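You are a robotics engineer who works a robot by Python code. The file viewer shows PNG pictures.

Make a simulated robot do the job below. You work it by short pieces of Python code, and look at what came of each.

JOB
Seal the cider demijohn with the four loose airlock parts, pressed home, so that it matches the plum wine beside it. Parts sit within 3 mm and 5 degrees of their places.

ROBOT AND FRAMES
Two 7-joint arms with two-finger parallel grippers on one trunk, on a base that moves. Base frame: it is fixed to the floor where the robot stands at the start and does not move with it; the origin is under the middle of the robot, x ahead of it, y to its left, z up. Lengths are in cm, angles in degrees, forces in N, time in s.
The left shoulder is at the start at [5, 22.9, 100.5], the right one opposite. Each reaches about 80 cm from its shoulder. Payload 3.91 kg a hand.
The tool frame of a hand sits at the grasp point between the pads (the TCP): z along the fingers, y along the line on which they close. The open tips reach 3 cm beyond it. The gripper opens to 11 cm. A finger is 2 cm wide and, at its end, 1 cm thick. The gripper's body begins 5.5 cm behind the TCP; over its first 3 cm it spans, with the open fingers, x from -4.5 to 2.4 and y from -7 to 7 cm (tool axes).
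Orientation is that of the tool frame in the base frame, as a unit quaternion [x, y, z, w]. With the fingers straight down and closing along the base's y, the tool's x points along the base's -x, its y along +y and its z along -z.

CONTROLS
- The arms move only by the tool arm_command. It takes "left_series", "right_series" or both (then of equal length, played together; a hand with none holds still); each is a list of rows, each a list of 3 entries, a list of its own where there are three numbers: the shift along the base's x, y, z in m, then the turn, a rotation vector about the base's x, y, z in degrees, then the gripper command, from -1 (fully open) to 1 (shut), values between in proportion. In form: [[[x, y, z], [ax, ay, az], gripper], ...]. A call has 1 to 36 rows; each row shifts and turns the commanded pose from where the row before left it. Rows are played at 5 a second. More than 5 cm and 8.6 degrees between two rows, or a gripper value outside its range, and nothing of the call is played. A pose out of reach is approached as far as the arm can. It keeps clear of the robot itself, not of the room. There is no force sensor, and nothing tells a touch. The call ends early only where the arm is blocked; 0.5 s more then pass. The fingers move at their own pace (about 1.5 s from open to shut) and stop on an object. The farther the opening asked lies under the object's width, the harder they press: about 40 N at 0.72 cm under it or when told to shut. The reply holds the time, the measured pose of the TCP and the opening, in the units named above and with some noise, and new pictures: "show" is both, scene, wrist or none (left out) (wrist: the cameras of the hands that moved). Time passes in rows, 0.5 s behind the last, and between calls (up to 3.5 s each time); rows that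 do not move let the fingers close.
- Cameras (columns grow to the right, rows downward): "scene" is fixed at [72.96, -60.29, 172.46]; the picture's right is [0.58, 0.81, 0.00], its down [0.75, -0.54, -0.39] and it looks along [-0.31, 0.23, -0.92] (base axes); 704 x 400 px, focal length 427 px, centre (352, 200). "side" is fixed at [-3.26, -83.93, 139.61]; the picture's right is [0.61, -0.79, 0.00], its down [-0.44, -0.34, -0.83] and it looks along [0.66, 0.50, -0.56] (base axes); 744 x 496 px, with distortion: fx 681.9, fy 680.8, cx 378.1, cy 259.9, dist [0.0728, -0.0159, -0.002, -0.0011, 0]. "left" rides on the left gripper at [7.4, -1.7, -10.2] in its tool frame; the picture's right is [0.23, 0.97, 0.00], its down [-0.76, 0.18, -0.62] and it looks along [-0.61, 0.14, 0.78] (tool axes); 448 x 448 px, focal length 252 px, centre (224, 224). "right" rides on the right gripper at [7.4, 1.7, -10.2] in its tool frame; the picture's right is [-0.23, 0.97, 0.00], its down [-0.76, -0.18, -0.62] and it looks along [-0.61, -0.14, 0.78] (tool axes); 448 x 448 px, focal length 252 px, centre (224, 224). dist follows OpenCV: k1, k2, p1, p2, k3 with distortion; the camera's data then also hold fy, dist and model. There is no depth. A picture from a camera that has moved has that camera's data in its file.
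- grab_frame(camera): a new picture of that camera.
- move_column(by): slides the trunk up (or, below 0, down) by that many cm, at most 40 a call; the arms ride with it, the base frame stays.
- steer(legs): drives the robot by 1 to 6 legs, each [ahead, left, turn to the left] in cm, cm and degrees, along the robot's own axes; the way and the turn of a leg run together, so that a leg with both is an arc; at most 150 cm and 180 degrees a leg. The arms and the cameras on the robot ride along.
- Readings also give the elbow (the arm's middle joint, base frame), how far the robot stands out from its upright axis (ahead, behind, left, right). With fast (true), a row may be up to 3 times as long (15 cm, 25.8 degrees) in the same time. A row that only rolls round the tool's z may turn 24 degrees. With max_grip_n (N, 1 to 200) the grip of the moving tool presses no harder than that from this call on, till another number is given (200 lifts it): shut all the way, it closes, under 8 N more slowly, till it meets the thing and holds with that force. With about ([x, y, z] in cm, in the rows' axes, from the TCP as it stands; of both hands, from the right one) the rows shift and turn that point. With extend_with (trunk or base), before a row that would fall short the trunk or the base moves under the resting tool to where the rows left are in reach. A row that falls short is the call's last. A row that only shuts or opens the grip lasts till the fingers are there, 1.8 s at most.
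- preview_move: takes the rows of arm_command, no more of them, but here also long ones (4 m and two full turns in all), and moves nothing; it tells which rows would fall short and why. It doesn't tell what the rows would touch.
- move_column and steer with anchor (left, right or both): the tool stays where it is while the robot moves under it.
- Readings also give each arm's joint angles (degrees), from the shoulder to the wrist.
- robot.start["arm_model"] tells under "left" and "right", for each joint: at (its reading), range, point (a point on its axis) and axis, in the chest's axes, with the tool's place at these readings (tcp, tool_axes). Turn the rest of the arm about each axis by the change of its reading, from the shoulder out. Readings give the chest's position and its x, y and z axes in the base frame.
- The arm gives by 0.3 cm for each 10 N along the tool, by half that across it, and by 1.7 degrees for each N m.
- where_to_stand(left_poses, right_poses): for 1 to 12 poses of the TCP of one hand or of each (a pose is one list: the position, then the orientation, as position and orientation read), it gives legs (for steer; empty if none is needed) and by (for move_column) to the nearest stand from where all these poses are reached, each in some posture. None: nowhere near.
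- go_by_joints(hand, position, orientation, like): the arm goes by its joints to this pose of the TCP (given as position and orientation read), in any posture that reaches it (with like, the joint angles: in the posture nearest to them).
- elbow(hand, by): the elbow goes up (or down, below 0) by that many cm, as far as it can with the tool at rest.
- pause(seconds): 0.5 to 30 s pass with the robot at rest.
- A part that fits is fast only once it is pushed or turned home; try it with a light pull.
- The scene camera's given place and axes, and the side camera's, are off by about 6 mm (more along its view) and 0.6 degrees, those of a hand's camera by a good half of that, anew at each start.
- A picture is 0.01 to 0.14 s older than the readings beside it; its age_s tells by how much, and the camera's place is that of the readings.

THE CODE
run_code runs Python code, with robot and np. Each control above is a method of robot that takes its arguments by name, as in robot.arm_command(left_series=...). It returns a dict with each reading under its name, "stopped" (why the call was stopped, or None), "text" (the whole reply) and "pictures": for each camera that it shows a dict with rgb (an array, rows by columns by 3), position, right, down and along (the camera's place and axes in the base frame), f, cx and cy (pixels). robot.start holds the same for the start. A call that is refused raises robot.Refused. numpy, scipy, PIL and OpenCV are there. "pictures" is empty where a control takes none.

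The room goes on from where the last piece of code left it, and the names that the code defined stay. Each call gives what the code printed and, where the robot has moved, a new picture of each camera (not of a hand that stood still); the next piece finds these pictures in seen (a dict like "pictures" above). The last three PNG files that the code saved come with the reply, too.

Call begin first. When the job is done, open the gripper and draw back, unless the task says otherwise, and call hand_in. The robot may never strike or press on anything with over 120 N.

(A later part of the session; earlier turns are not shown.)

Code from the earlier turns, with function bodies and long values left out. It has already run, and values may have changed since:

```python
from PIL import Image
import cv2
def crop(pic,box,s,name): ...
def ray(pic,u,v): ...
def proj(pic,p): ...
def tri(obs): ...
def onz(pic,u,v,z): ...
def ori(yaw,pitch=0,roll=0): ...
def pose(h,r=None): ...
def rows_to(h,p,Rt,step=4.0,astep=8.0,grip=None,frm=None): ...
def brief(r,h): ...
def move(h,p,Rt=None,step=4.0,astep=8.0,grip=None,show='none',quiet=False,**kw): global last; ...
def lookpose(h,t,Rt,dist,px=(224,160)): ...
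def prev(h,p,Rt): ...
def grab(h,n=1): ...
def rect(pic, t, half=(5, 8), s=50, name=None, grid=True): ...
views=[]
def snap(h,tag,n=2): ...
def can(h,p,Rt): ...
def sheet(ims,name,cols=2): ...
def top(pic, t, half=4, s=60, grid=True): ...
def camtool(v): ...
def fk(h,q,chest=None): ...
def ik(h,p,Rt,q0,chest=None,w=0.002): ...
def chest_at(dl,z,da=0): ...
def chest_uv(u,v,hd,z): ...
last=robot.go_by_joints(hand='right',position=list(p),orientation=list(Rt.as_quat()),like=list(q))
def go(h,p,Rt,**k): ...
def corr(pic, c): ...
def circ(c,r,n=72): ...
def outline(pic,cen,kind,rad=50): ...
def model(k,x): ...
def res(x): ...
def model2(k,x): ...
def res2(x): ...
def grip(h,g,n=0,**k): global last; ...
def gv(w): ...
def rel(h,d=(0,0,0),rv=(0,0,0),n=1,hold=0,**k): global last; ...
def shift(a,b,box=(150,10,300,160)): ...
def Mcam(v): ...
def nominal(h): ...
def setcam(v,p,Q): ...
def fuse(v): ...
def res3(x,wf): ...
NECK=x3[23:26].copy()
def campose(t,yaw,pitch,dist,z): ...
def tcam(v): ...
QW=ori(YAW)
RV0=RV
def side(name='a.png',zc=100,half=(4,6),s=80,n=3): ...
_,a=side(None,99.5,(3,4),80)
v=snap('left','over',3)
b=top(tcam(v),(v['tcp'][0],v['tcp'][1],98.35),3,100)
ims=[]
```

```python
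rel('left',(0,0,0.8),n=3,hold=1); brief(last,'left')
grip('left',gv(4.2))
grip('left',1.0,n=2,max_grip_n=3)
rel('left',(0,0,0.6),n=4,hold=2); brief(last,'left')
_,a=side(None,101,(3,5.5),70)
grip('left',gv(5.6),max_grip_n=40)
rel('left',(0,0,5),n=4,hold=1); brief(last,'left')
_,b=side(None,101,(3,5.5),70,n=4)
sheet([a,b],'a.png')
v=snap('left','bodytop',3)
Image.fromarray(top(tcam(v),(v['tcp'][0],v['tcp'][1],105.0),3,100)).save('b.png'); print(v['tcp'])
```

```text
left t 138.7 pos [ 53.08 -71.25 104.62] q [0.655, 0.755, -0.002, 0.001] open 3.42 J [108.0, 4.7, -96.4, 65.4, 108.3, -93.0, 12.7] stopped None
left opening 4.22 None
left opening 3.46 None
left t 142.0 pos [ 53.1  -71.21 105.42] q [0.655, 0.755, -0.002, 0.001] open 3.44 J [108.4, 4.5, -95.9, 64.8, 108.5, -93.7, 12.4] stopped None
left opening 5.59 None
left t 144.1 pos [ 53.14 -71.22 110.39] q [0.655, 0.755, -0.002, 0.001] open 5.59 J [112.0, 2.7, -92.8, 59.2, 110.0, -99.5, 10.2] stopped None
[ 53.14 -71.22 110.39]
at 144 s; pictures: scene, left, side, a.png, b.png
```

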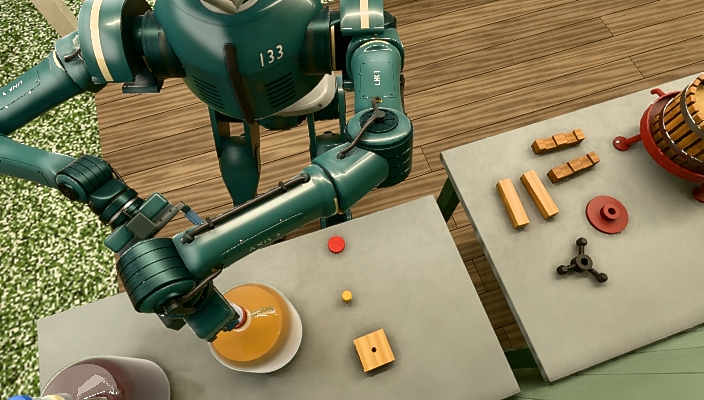

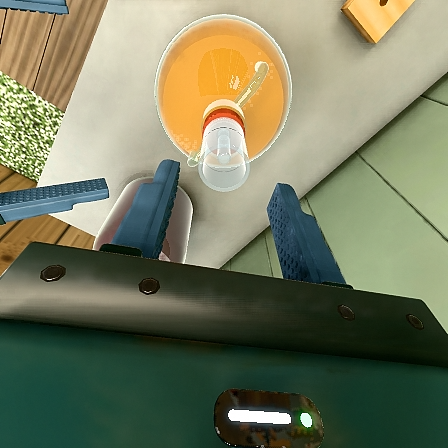

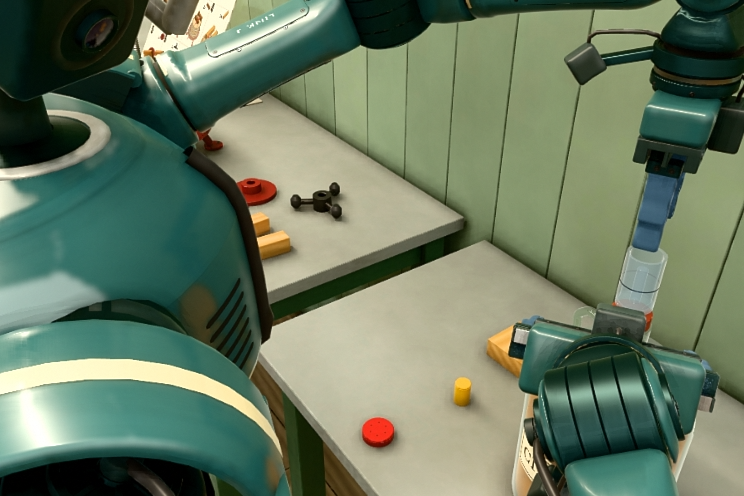

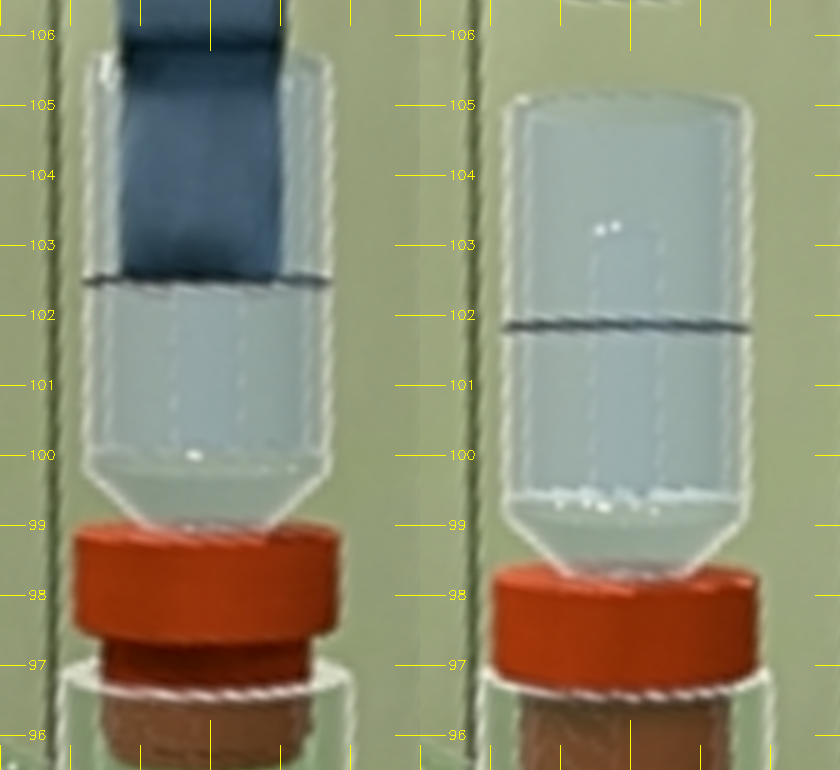

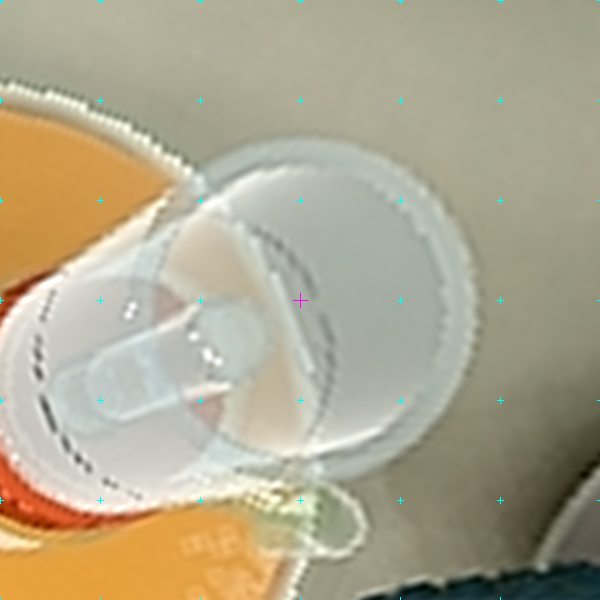

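```python
grip('left',gv(2.2))
rel('left',(-0.1,-0.07,-2.0),n=3,hold=1); brief(last,'left')
_,a=side(None,101.5,(3,6),70)
rel('left',(0,0,-1.35),n=7,hold=4); brief(last,'left')
_,b=side(None,101.5,(3,6),70)
rel('left',(0,0,2.0),n=4,hold=1); brief(last,'left')
_,c=side(None,101.5,(3,6),70)
sheet([a,b,c],'a.png',3)
```

```text
left opening 2.15 None
left t 146.0 pos [ 53.03 -71.33 108.34] q [0.655, 0.756, -0.001, 0.001] open 2.15 J [111.0, 3.5, -94.7, 61.8, 110.2, -96.7, 11.2] stopped None
left t 148.2 pos [ 52.99 -71.28 107.95] q [0.655, 0.755, -0.001, 0.003] open 2.15 J [110.4, 3.7, -94.6, 62.7, 109.5, -96.1, 11.7] stopped None
left t 149.5 pos [ 52.96 -71.43 109.  ] q [0.655, 0.755, -0.001, 0.001] open 2.15 J [111.1, 3.1, -93.8, 61.1, 109.8, -97.8, 11.1] stopped None
at 150 s; pictures: scene, left, side, a.png
```

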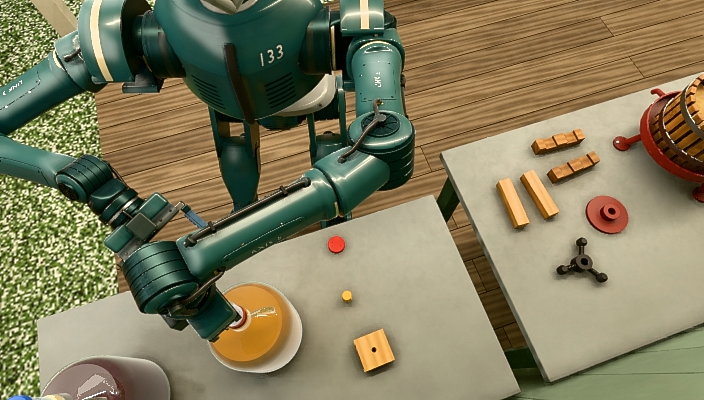

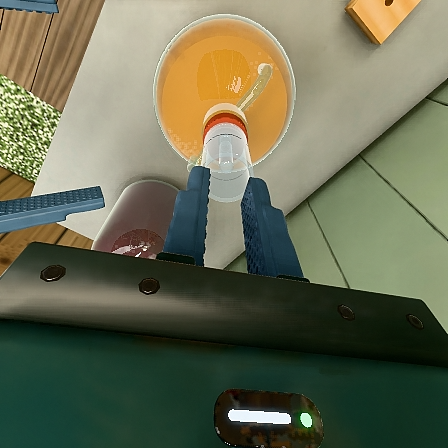

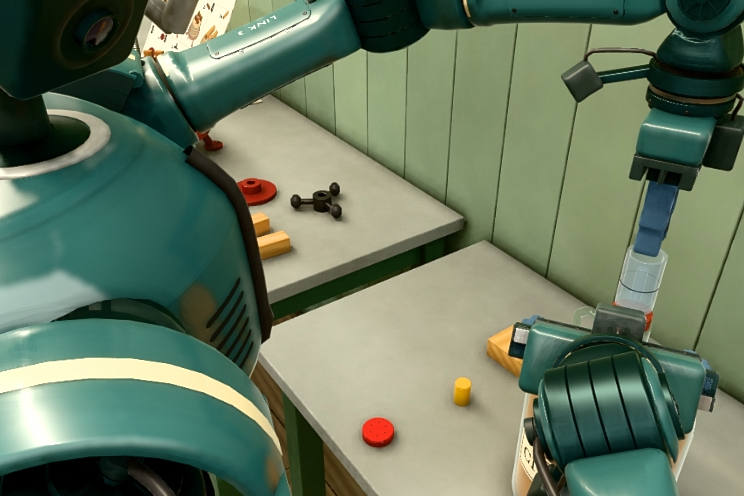

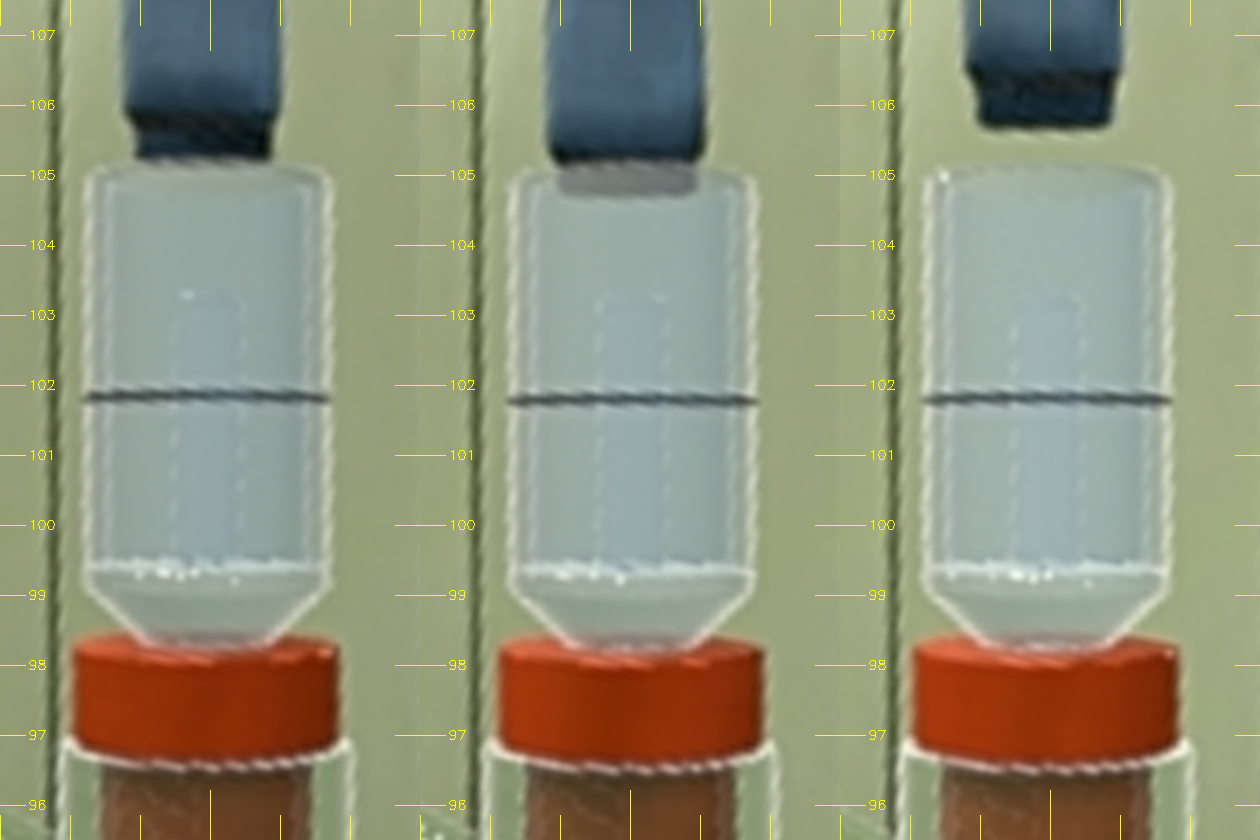

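```python
def prof(v):
    # heights of the body's line, the bung's top edge and the finger's step, from the side view
    t=NECK+0.27*np.array([-np.sin(np.radians(8)),np.cos(np.radians(8)),0])
    im=rect(v,(t[0],t[1],103),(3,7),50,grid=False).astype(float); z=110-np.arange(im.shape[0])/50
    g=im.mean(2); out={}
    col=np.r_[g[:,72:86].T,g[:,208:222].T].mean(0); m=(z>101)&(z<103.5); w=np.clip(np.median(col[m])-col-15,0,None)*m; out['line']=(w@z)/w.sum()
    red=(im[...,0]-im[...,1]); col=np.r_[red[:,62:85].T,red[:,210:232].T].mean(0); i=np.argmax((col>50)&(z<100.5)); out['bung']=z[i]
    return {k:round(float(a),2) for k,a in out.items()}
grip('left',gv(4.8))
rel('left',(0.03,0.08,-2.1),n=3,hold=1); brief(last,'left')
grip('left',gv(3.95))
grip('left',1.0,n=3,max_grip_n=1); brief(last,'left')
ims=[]
sv,a=side(None,102,(3,6),50); print(prof(sv)); ims.append(a)
for i in range(3):
    rel('left',(0,0,0.15),n=3,hold=1); sv,a=side(None,102,(3,6),50); print(last['left_position'],last['left_opening'],prof(sv)); ims.append(a)
grip('left',gv(5.2),max_grip_n=40)
sv,a=side(None,102,(3,6),50); print(last['left_position'],prof(sv)); ims.append(a)
sheet(ims,'a.png',5)
```

```text
left opening 4.78 None
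left t 151.3 pos [ 52.96 -71.15 106.85] q [0.655, 0.755, 0.0, 0.0] open 4.78 J [109.1, 4.3, -94.4, 64.2, 108.4, -95.7, 12.6] stopped None
left opening 3.96 None
left opening 3.46 None
left t 153.6 pos [ 52.92 -71.21 106.77] q [0.655, 0.755, 0.0, 0.0] open 3.46 J [109.2, 4.3, -94.3, 64.1, 108.4, -95.8, 12.5] stopped None
{'line': 101.84, 'bung': 98.42}
[53.05, -71.14, 107.04] 3.46 {'line': 102.03, 'bung': 98.58}
[52.88, -71.24, 107.31] 3.46 {'line': 102.24, 'bung': 98.78}
[52.9, -71.25, 107.36] 3.46 {'line': 102.32, 'bung': 98.84}
left opening 5.23 None
[53.02, -71.15, 107.32] {'line': 101.84, 'bung': 98.38}
at 157 s; pictures: scene, left, side, a.png
```

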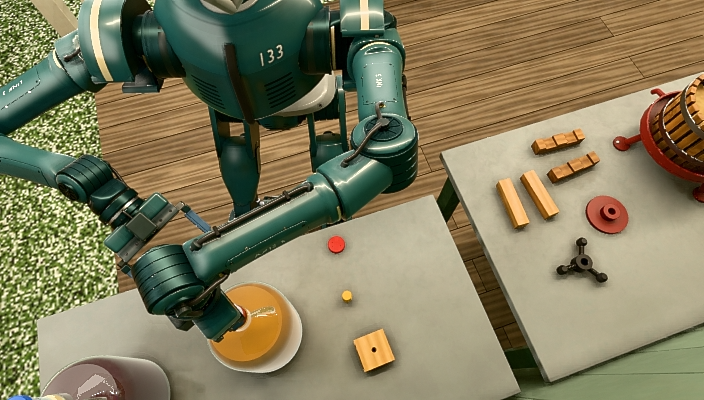

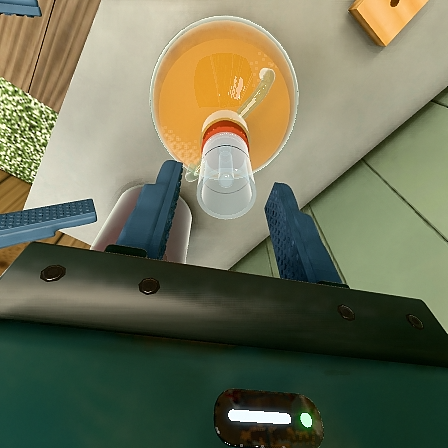

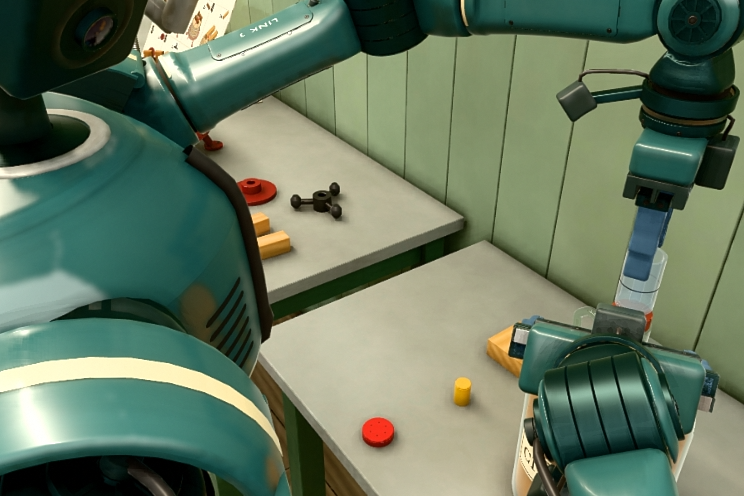

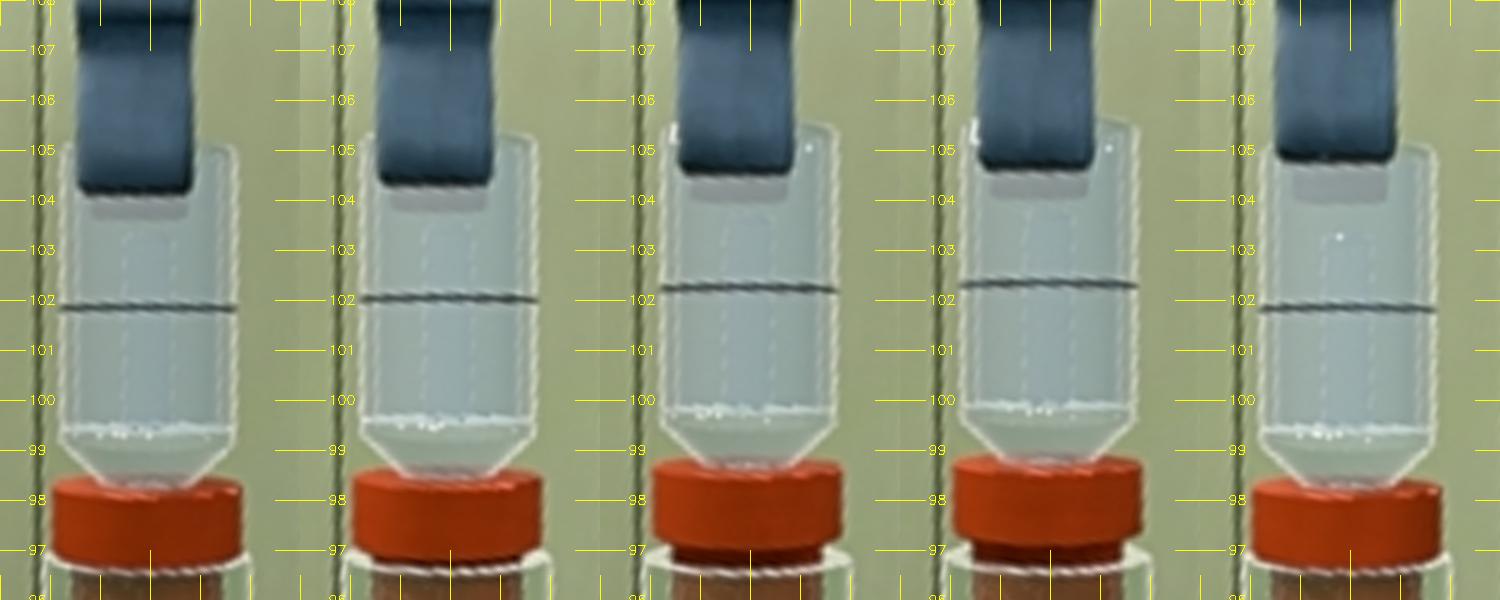

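```python
SV=[v for v in views if v['tag']=='side']
t=NECK+0.27*np.array([-np.sin(np.radians(8)),np.cos(np.radians(8)),0])
def rimg(v): return rect(setcam(v,RV0['position'],Mcam(RV0)),(t[0],t[1],96),(7,4),40,grid=False)
ref=rimg(SV[7])
def ecc(a,b,mask):
    w=np.eye(2,3,dtype=np.float32)
    try: cv2.findTransformECC(a.astype(np.float32),b.astype(np.float32),w,cv2.MOTION_TRANSLATION,(3,200,1e-6),mask.astype(np.uint8),5)
    except Exception as e: return np.array([np.nan,np.nan])
    return w[:,2]/40*[1,-1]
H,W=ref.shape[:2]; X,Z=np.meshgrid(np.arange(W)/40-7,100-np.arange(H)/40)
mj=(np.abs(X)>2.3)&(Z<96.3)&(Z>92.3)&(np.abs(X)<6.5)&(np.abs(np.abs(X+0.0)-2.7)>0.6)
mb=(np.abs(X)<1.9)&(Z<95.9)&(Z>94.3)
for i,v in enumerate(SV):
    if i<4: continue
    im=rimg(v); j=ecc(ref.mean(2),im.mean(2),mj); b=ecc(ref[...,0].astype(float)-ref[...,1],im[...,0].astype(float)-im[...,1],mb)
    print(i,'jar',j,'plug-jar',b-j)
```

```text
4 jar [0.003 0.031] plug-jar [0.007 0.029]
5 jar [0.005 0.036] plug-jar [-0.005  0.006]
6 jar [0.075 0.005] plug-jar [0.024 0.007]
7 jar [-0.  0.] plug-jar [-0. -0.]
8 jar [0.004 0.036] plug-jar [ 0.004 -0.003]
9 jar [0.001 0.031] plug-jar [ 0.007 -0.001]
10 jar [0.001 0.049] plug-jar [0.005 0.005]
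11 jar [0.002 0.039] plug-jar [0.    0.004]
12 jar [0.002 0.039] plug-jar [-0.008  0.01 ]
13 jar [0.005 0.035] plug-jar [-0.002  0.011]
14 jar [0.006 0.036] plug-jar [-0.005  0.009]
15 jar [0.003 0.041] plug-jar [-0.006  0.008]
16 jar [-0.002  0.045] plug-jar [0.001 0.015]
17 jar [0.05  0.024] plug-jar [0.011 0.003]
18 jar [0.004 0.032] plug-jar [-0.021  0.678]
19 jar [0.004 0.037] plug-jar [-0.003 -0.   ]
20 jar [0.007 0.04 ] plug-jar [ 0.002 -0.007]
21 jar [0.06  0.008] plug-jar [ 0.024 -0.002]
22 jar [0.003 0.008] plug-jar [ 0.004 -0.013]
23 jar [0.005 0.038] plug-jar [0.011 0.008]
24 jar [0.004 0.034] plug-jar [0.018 0.203]
25 jar [-0.001  0.014] plug-jar [0.021 0.427]
26 jar [0.006 0.041] plug-jar [0.012 0.476]
27 jar [0.004 0.039] plug-jar [-0.02  -0.005]
at 157 s; pictures: none, as the robot has not moved
```

```python
grip('left',gv(5.4))
go('left',(NECK[0]-0.02,NECK[1],103.5),QW,step=1.2)
go('left',(NECK[0]-0.02,NECK[1],100.5),QW,step=0.8)
sv,a=side(None,101.5,(3,6),60)
v=snap('left','x',2); b=top(tcam(v),(v['tcp'][0],v['tcp'][1],98.35),3,100)
sheet([a,b],'a.png')
```

```text
left opening 5.35 None
left t 159.1 pos [ 53.23 -71.53 103.64] q [0.654, 0.756, -0.001, 0.0] open 5.35 J [106.5, 4.5, -96.5, 65.7, 107.1, -92.2, 13.2] stopped None
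left t 160.3 pos [ 52.93 -71.36 100.58] q [0.659, 0.753, 0.001, 0.0] open 5.35 J [104.6, 5.2, -98.8, 68.3, 106.2, -88.6, 13.8] stopped None
at 160 s; pictures: scene, left, side, a.png
```

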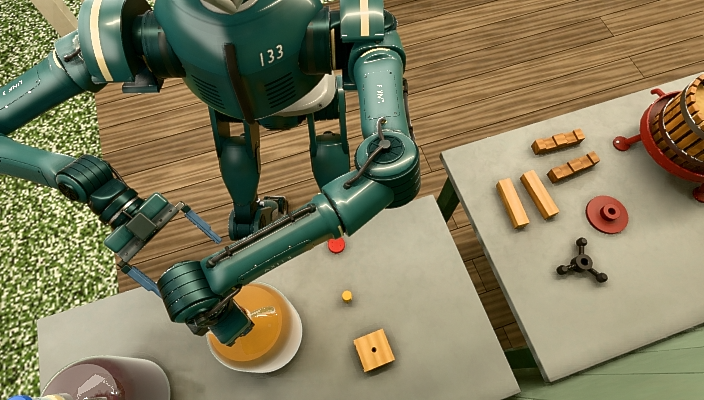

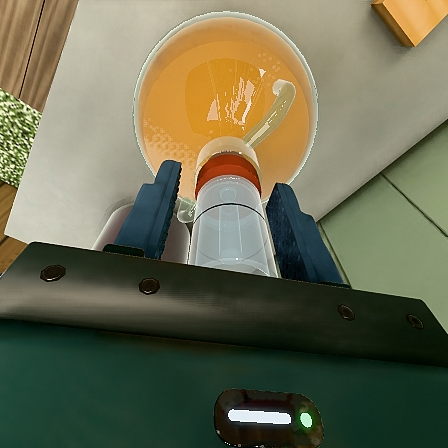

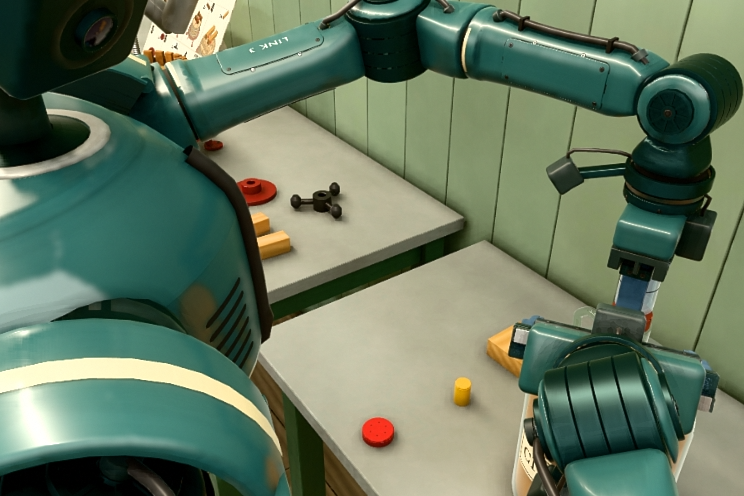

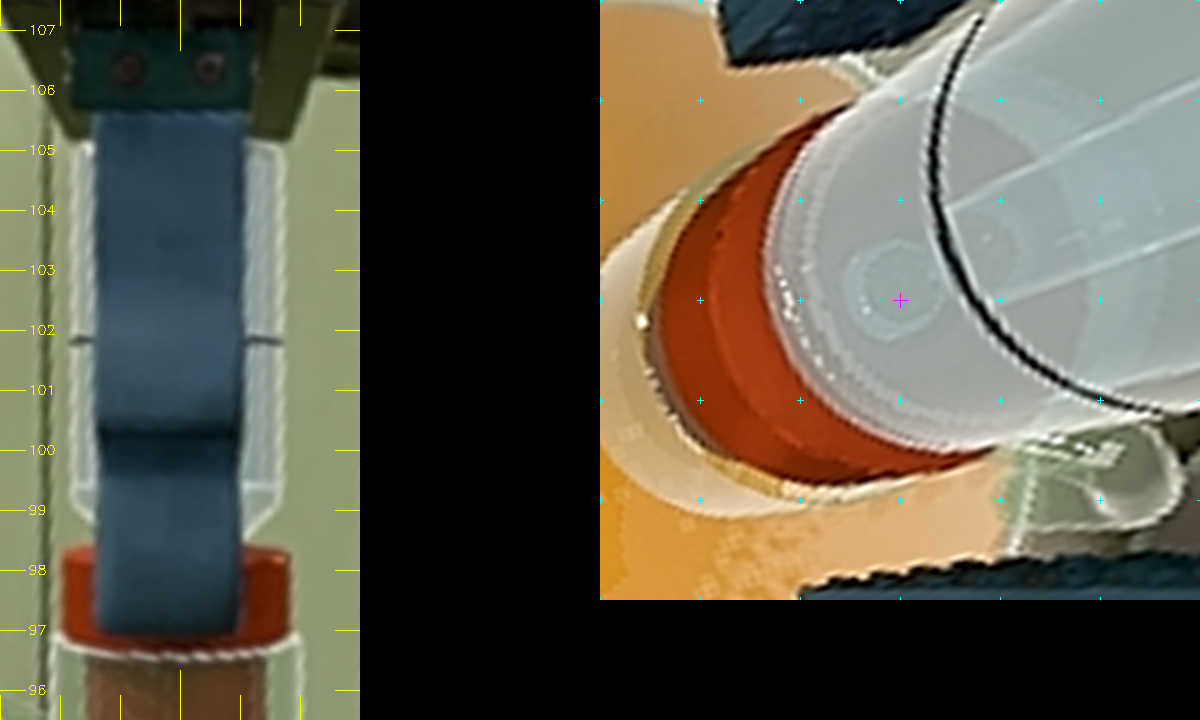

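```python
rel('left',(0.13,-0.06,0),n=1,hold=1)
grip('left',gv(4.3))
grip('left',1.0,n=2,max_grip_n=45); brief(last,'left')
sv,a=side(None,101.5,(3,6),60)
rel('left',(0,0,-1.2),n=6,hold=4); brief(last,'left')
sv,b=side(None,101.5,(3,6),60)
z0=last['left_position'][2]
rel('left',(0,0,0.9),n=4,hold=1); brief(last,'left')
grip('left',gv(5.0)); brief(last,'left')
sv,c=side(None,101.5,(3,6),60); print(prof(sv))
sheet([a,b,c],'a.png',3)
```

```text
left opening 4.31 None
left opening 3.64 None
left t 162.4 pos [ 53.01 -71.52 100.57] q [0.657, 0.754, 0.001, 0.001] open 3.64 J [104.5, 5.1, -98.8, 68.0, 106.1, -88.7, 13.7] stopped None
left t 164.5 pos [ 52.99 -71.49 100.56] q [0.656, 0.754, -0.001, 0.005] open 3.64 J [104.3, 5.4, -98.6, 68.4, 105.5, -88.2, 14.1] stopped None
left t 165.6 pos [ 53.   -71.5  100.56] q [0.656, 0.754, -0.001, 0.005] open 3.64 J [104.3, 5.4, -98.5, 68.5, 105.5, -88.5, 14.2] stopped None
left opening 5.06 None
left t 166.2 pos [ 52.95 -71.28 100.04] q [0.656, 0.755, -0.002, 0.0] open 5.06 J [103.9, 5.5, -98.6, 68.6, 105.6, -88.4, 14.3] stopped None
{'line': 101.8, 'bung': 98.3}
at 166 s; pictures: scene, left, side, a.png
```

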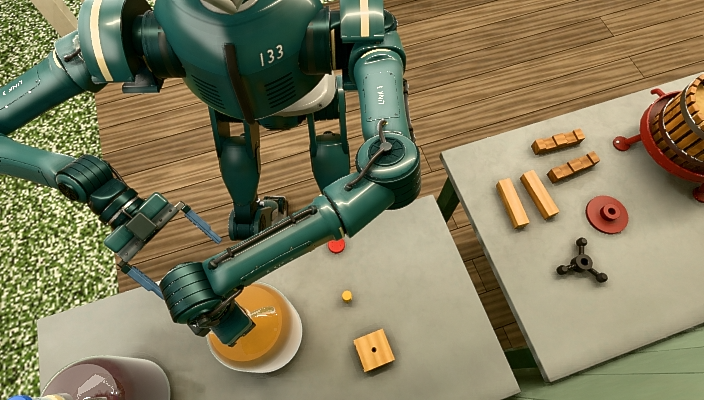

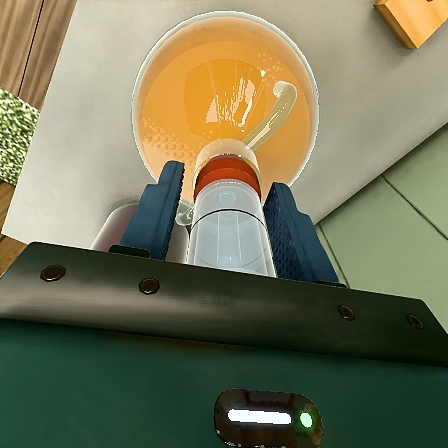

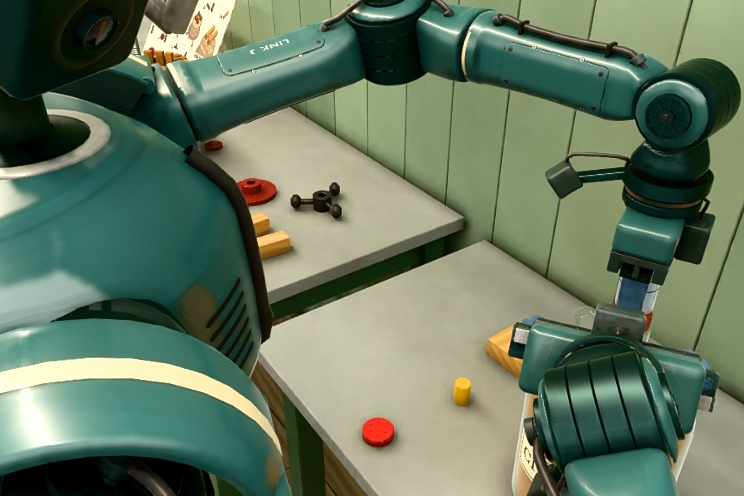

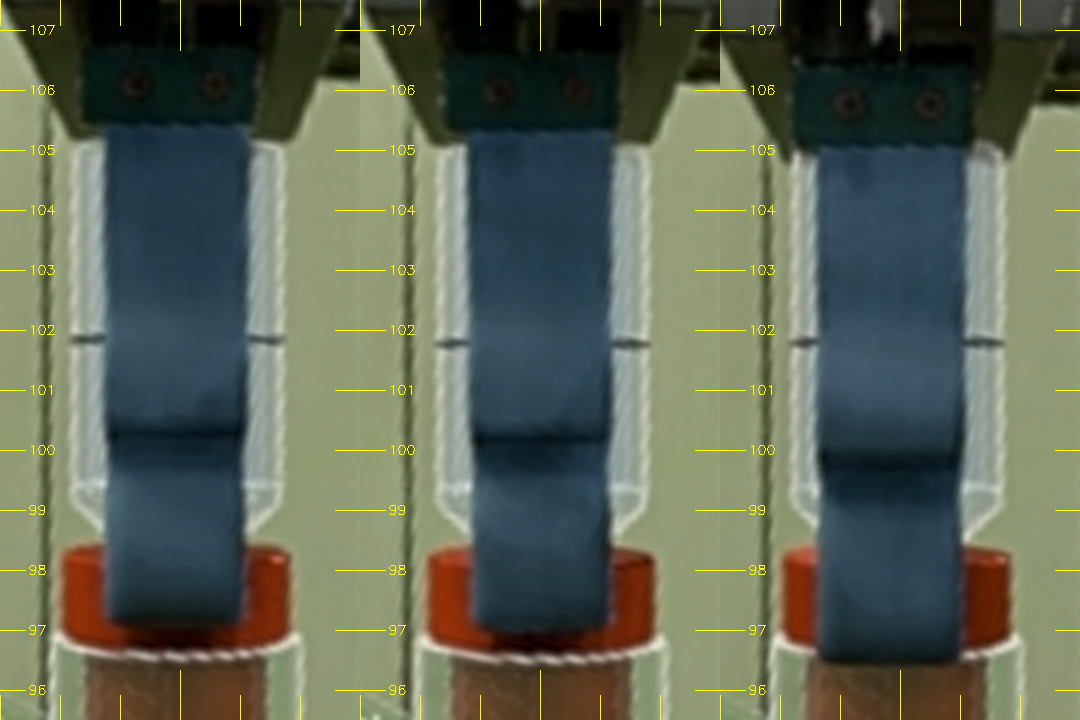

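```python
def pulltest(w,steps=3,N=1,dz=0.15,zc=102,wopen=None,half=(3,6)):
    grip('left',gv(w+0.5))
    grip('left',1.0,n=3,max_grip_n=N); brief(last,'left')
    ims=[]
    sv,a=side(None,zc,half,50); print(prof(sv)); ims.append(a)
    for i in range(steps):
        rel('left',(0,0,dz),n=3,hold=1); sv,a=side(None,zc,half,50); print(last['left_position'],last['left_opening'],prof(sv)); ims.append(a)
    grip('left',gv(wopen or w+1.5))
    sv,a=side(None,zc,half,50); print(last['left_position'],prof(sv)); ims.append(a)
    sheet(ims,'a.png',len(ims))
rel('left',(0.05,-0.05,0.45),n=2,hold=1)
pulltest(3.76)
```

```text
left opening 4.24 None
left opening 3.73 None
left t 169.3 pos [ 53.   -71.46 100.64] q [0.656, 0.755, 0.0, 0.001] open 3.73 J [104.2, 5.2, -98.2, 68.0, 105.6, -89.0, 14.0] stopped None
{'line': 101.84, 'bung': 98.34}
[53.13, -71.44, 100.62] 3.78 {'line': 101.85, 'bung': 98.34}
[53.07, -71.45, 100.87] 3.78 {'line': 101.87, 'bung': 98.36}
[53.12, -71.48, 100.85] 3.75 {'line': 101.88, 'bung': 98.36}
left opening 5.25 None
[53.06, -71.4, 100.96] {'line': 101.85, 'bung': 98.36}
at 173 s; pictures: scene, left, side, a.png
```

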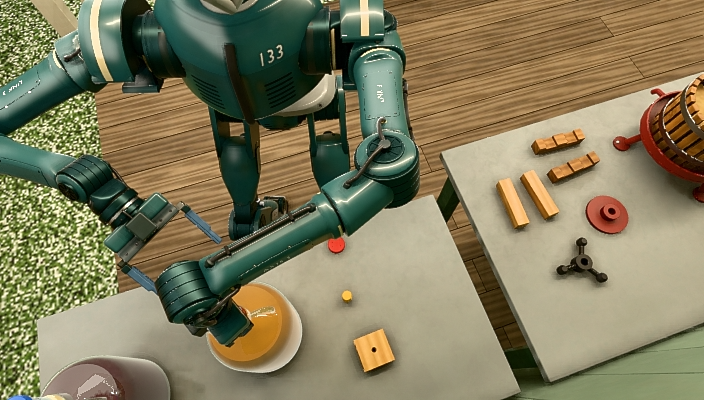

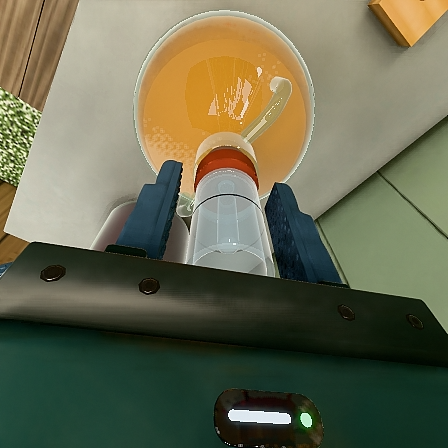

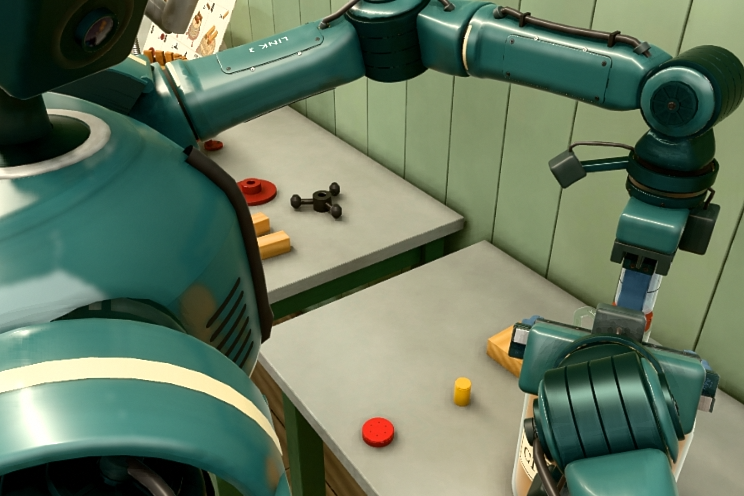

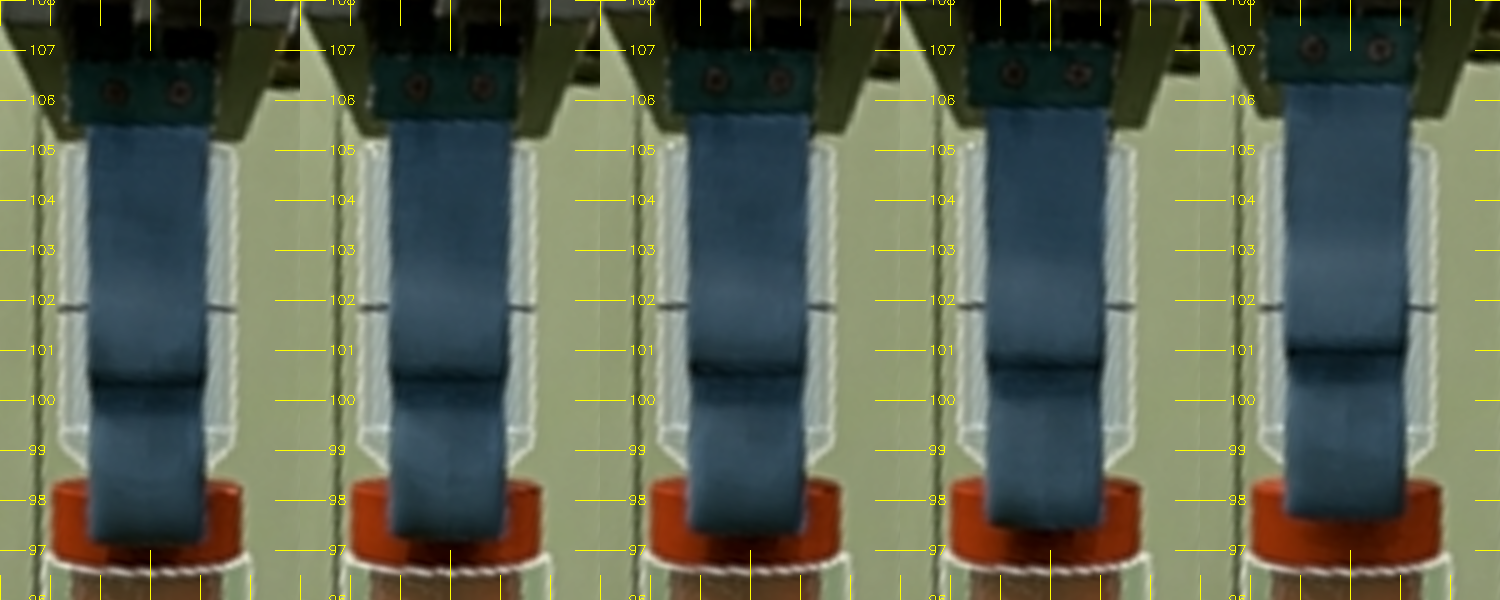

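```python
rel('left',(0,0,5.9),n=5,hold=1); brief(last,'left')
v=snap('left','x',2); Image.fromarray(top(tcam(v),(v['tcp'][0],v['tcp'][1],105.0),3,100)).save('b.png')
pulltest(3.48)
```

```text
left t 174.6 pos [ 53.22 -71.51 107.21] q [0.657, 0.754, 0.001, -0.001] open 5.25 J [109.7, 3.8, -95.1, 63.0, 109.2, -95.7, 11.5] stopped None
left opening 3.88 None
left opening 3.47 None
left t 177.4 pos [ 53.27 -71.32 107.18] q [0.657, 0.754, -0.001, -0.001] open 3.47 J [109.6, 3.8, -95.0, 62.9, 109.1, -95.7, 11.4] stopped None
{'line': 101.85, 'bung': 98.4}
[53.11, -71.43, 107.18] 3.47 {'line': 101.93, 'bung': 98.46}
[53.05, -71.4, 107.38] 3.47 {'line': 102.02, 'bung': 98.56}
[53.16, -71.49, 107.41] 3.47 {'line': 102.22, 'bung': 98.74}
left opening 4.95 None
[53.16, -71.49, 107.42] {'line': 101.83, 'bung': 98.38}
at 181 s; pictures: scene, left, side, b.png, a.png
```

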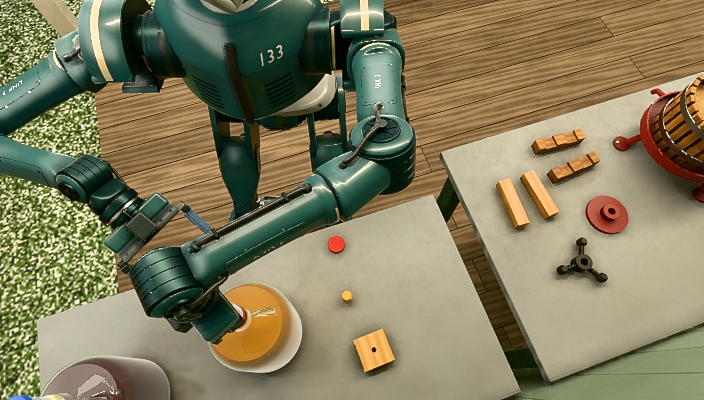

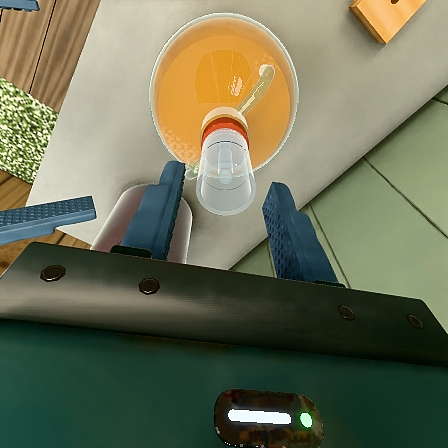

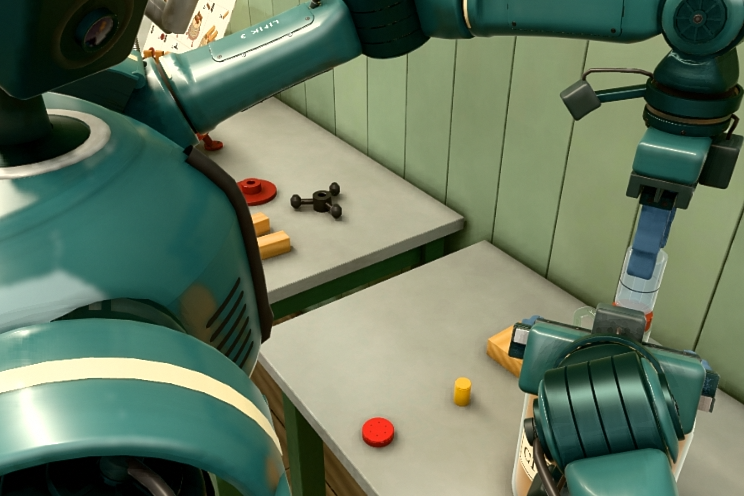

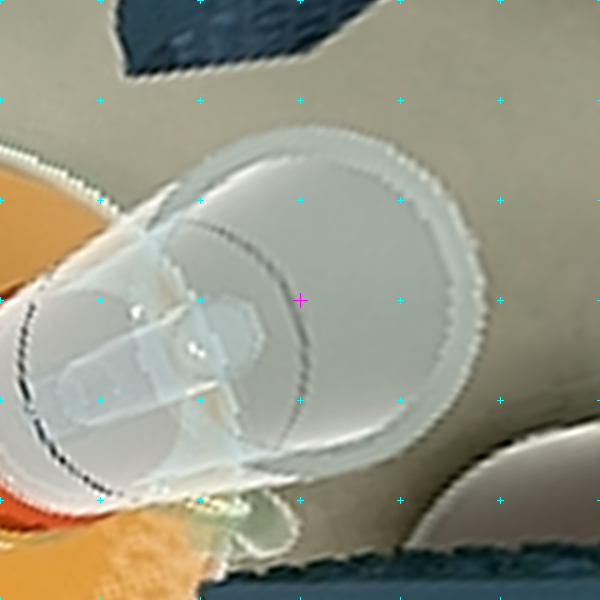

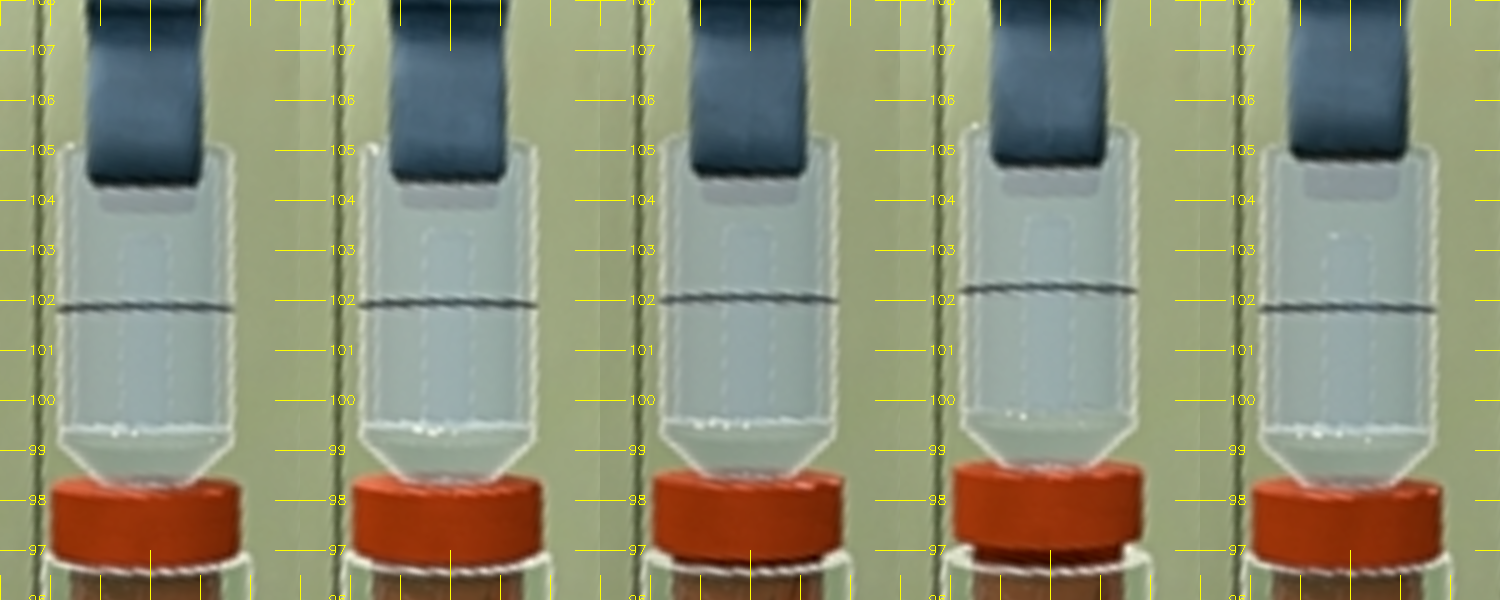

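```python
go('left',(NECK[0],NECK[1]-0.03,103.5),QW,step=1.2,grip=gv(5.4))
go('left',(NECK[0],NECK[1]-0.03,100.55),QW,step=0.8)
v=snap('left','x',2); b=top(tcam(v),(v['tcp'][0],v['tcp'][1],98.35),3,100)
sv,a=side(None,101.5,(3,6),60)
sheet([a,b],'b.png')
```

```text
left t 181.9 pos [ 52.97 -71.33 103.51] q [0.657, 0.754, -0.001, 0.0] open 5.45 J [107.2, 4.7, -97.5, 66.4, 108.1, -91.5, 13.1] stopped None
left t 183.1 pos [ 53.19 -71.5  100.45] q [0.657, 0.754, 0.003, -0.002] open 5.45 J [104.3, 4.9, -98.6, 67.6, 105.9, -89.2, 13.7] stopped None
at 183 s; pictures: scene, left, side, b.png
```

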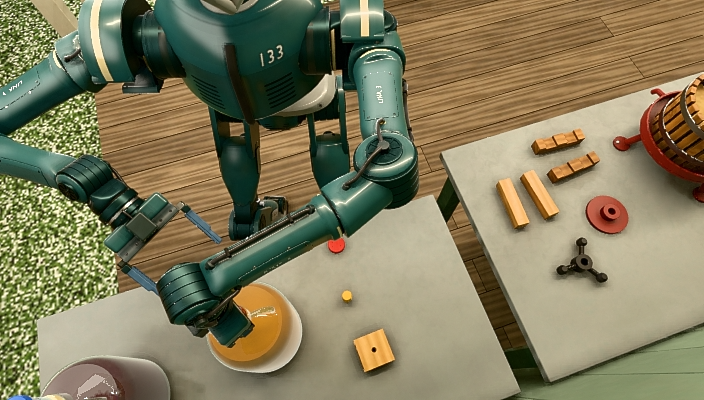

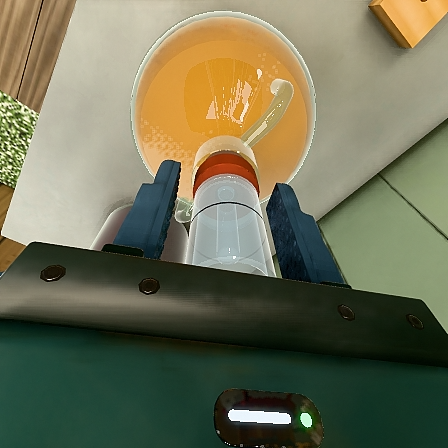

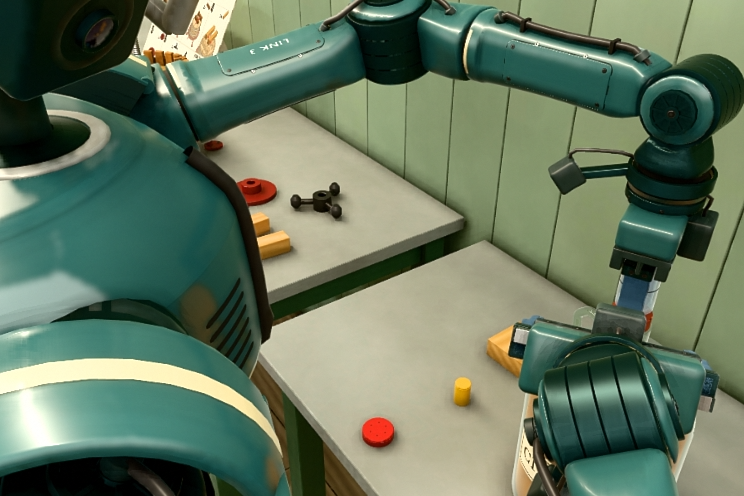

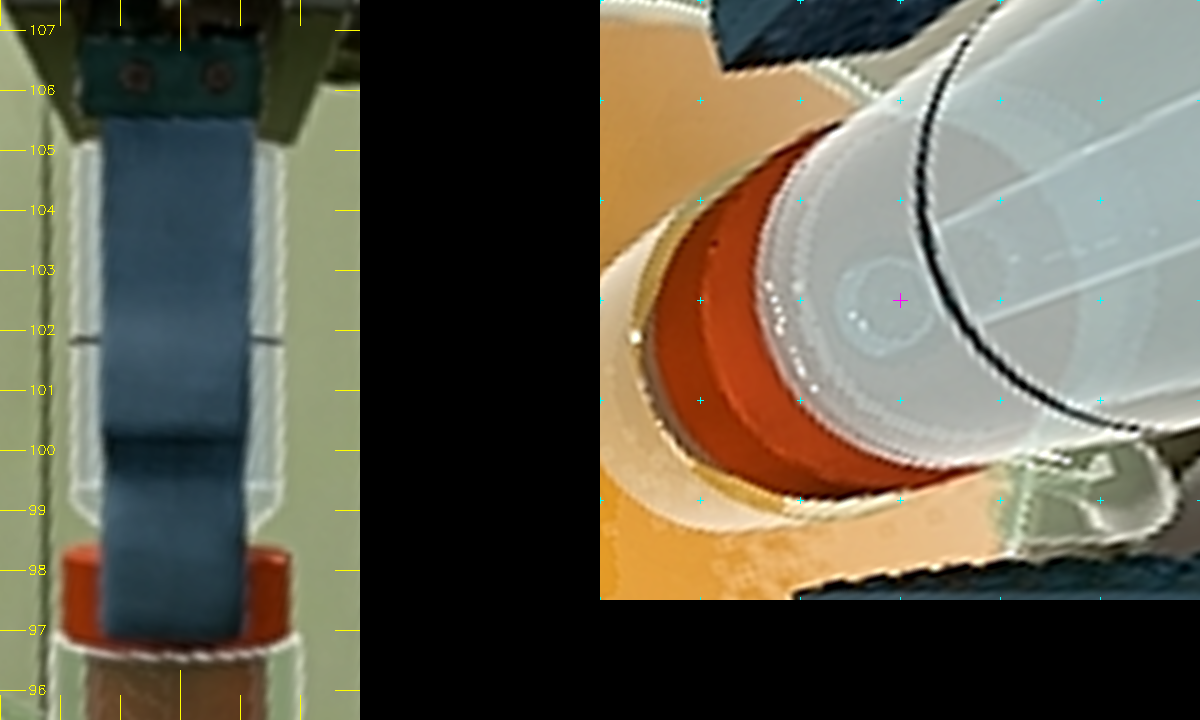

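```python
def hand_z(sv):
    im=rect(sv,(t[0],t[1],103),(3,7),50,grid=False).astype(float); z=110-np.arange(im.shape[0])/50
    col=im[:,110:180].mean((1,2)); m=(z>99.3)&(z<101.8); i=np.argmin(np.where(m,cv2.GaussianBlur(col[:,None],(1,9),0)[:,0],999)); return round(z[i],2)
def meas(tag):
    sv,a=side(None,101.5,(3,6),40,n=2); print(tag,last['left_position'],last['left_opening'],prof(sv),'finger',hand_z(sv)); return a
grip('left',gv(4.3))
grip('left',1.0,n=2,max_grip_n=45)
ims=[meas('gripped')]
for i in range(3):
    rel('left',(0,0,0.15),n=2,hold=1); ims.append(meas('pull %.2f'%(0.15*(i+1))))
rel('left',(0,0,-0.45),n=3,hold=1); meas('back')
rel('left',(0,0,-1.2),n=6,hold=5); ims.append(meas('press'))
rel('left',(0,0,1.2),n=6,hold=1); meas('neutral')
for i in range(3):
    rel('left',(0,0,0.15),n=2,hold=1); ims.append(meas('pull %.2f'%(0.15*(i+1))))
rel('left',(0,0,-0.45),n=3,hold=1); meas('back')
sheet(ims,'a.png',4)
```

```text
left opening 4.12 None
left opening 3.63 None
gripped [53.18, -71.49, 100.45] 3.63 {'line': 101.83, 'bung': 98.32} finger 100.16
pull 0.15 [53.1, -71.35, 100.58] 3.63 {'line': 101.99, 'bung': 98.5} finger 100.34
pull 0.30 [53.05, -71.44, 100.94] 3.63 {'line': 102.23, 'bung': 98.68} finger 100.6
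pull 0.45 [53.09, -71.35, 100.99] 3.63 {'line': 102.35, 'bung': 98.8} finger 100.74
back [53.13, -71.4, 100.6] 3.63 {'line': 101.95, 'bung': 98.44} finger 100.3
press [53.12, -71.36, 100.44] 3.63 {'line': 101.76, 'bung': 98.28} finger 100.08
neutral [53.12, -71.36, 100.44] 3.63 {'line': 101.81, 'bung': 98.3} finger 100.14
pull 0.15 [53.12, -71.36, 100.44] 3.63 {'line': 101.82, 'bung': 98.3} finger 100.14
pull 0.30 [53.12, -71.37, 100.44] 3.63 {'line': 101.83, 'bung': 98.3} finger 100.16
pull 0.45 [53.12, -71.37, 100.44] 3.63 {'line': 101.89, 'bung': 98.38} finger 100.22
back [53.15, -71.51, 100.59] 3.63 {'line': 101.99, 'bung': 98.48} finger 100.34
at 195 s; pictures: scene, left, side, a.png
```

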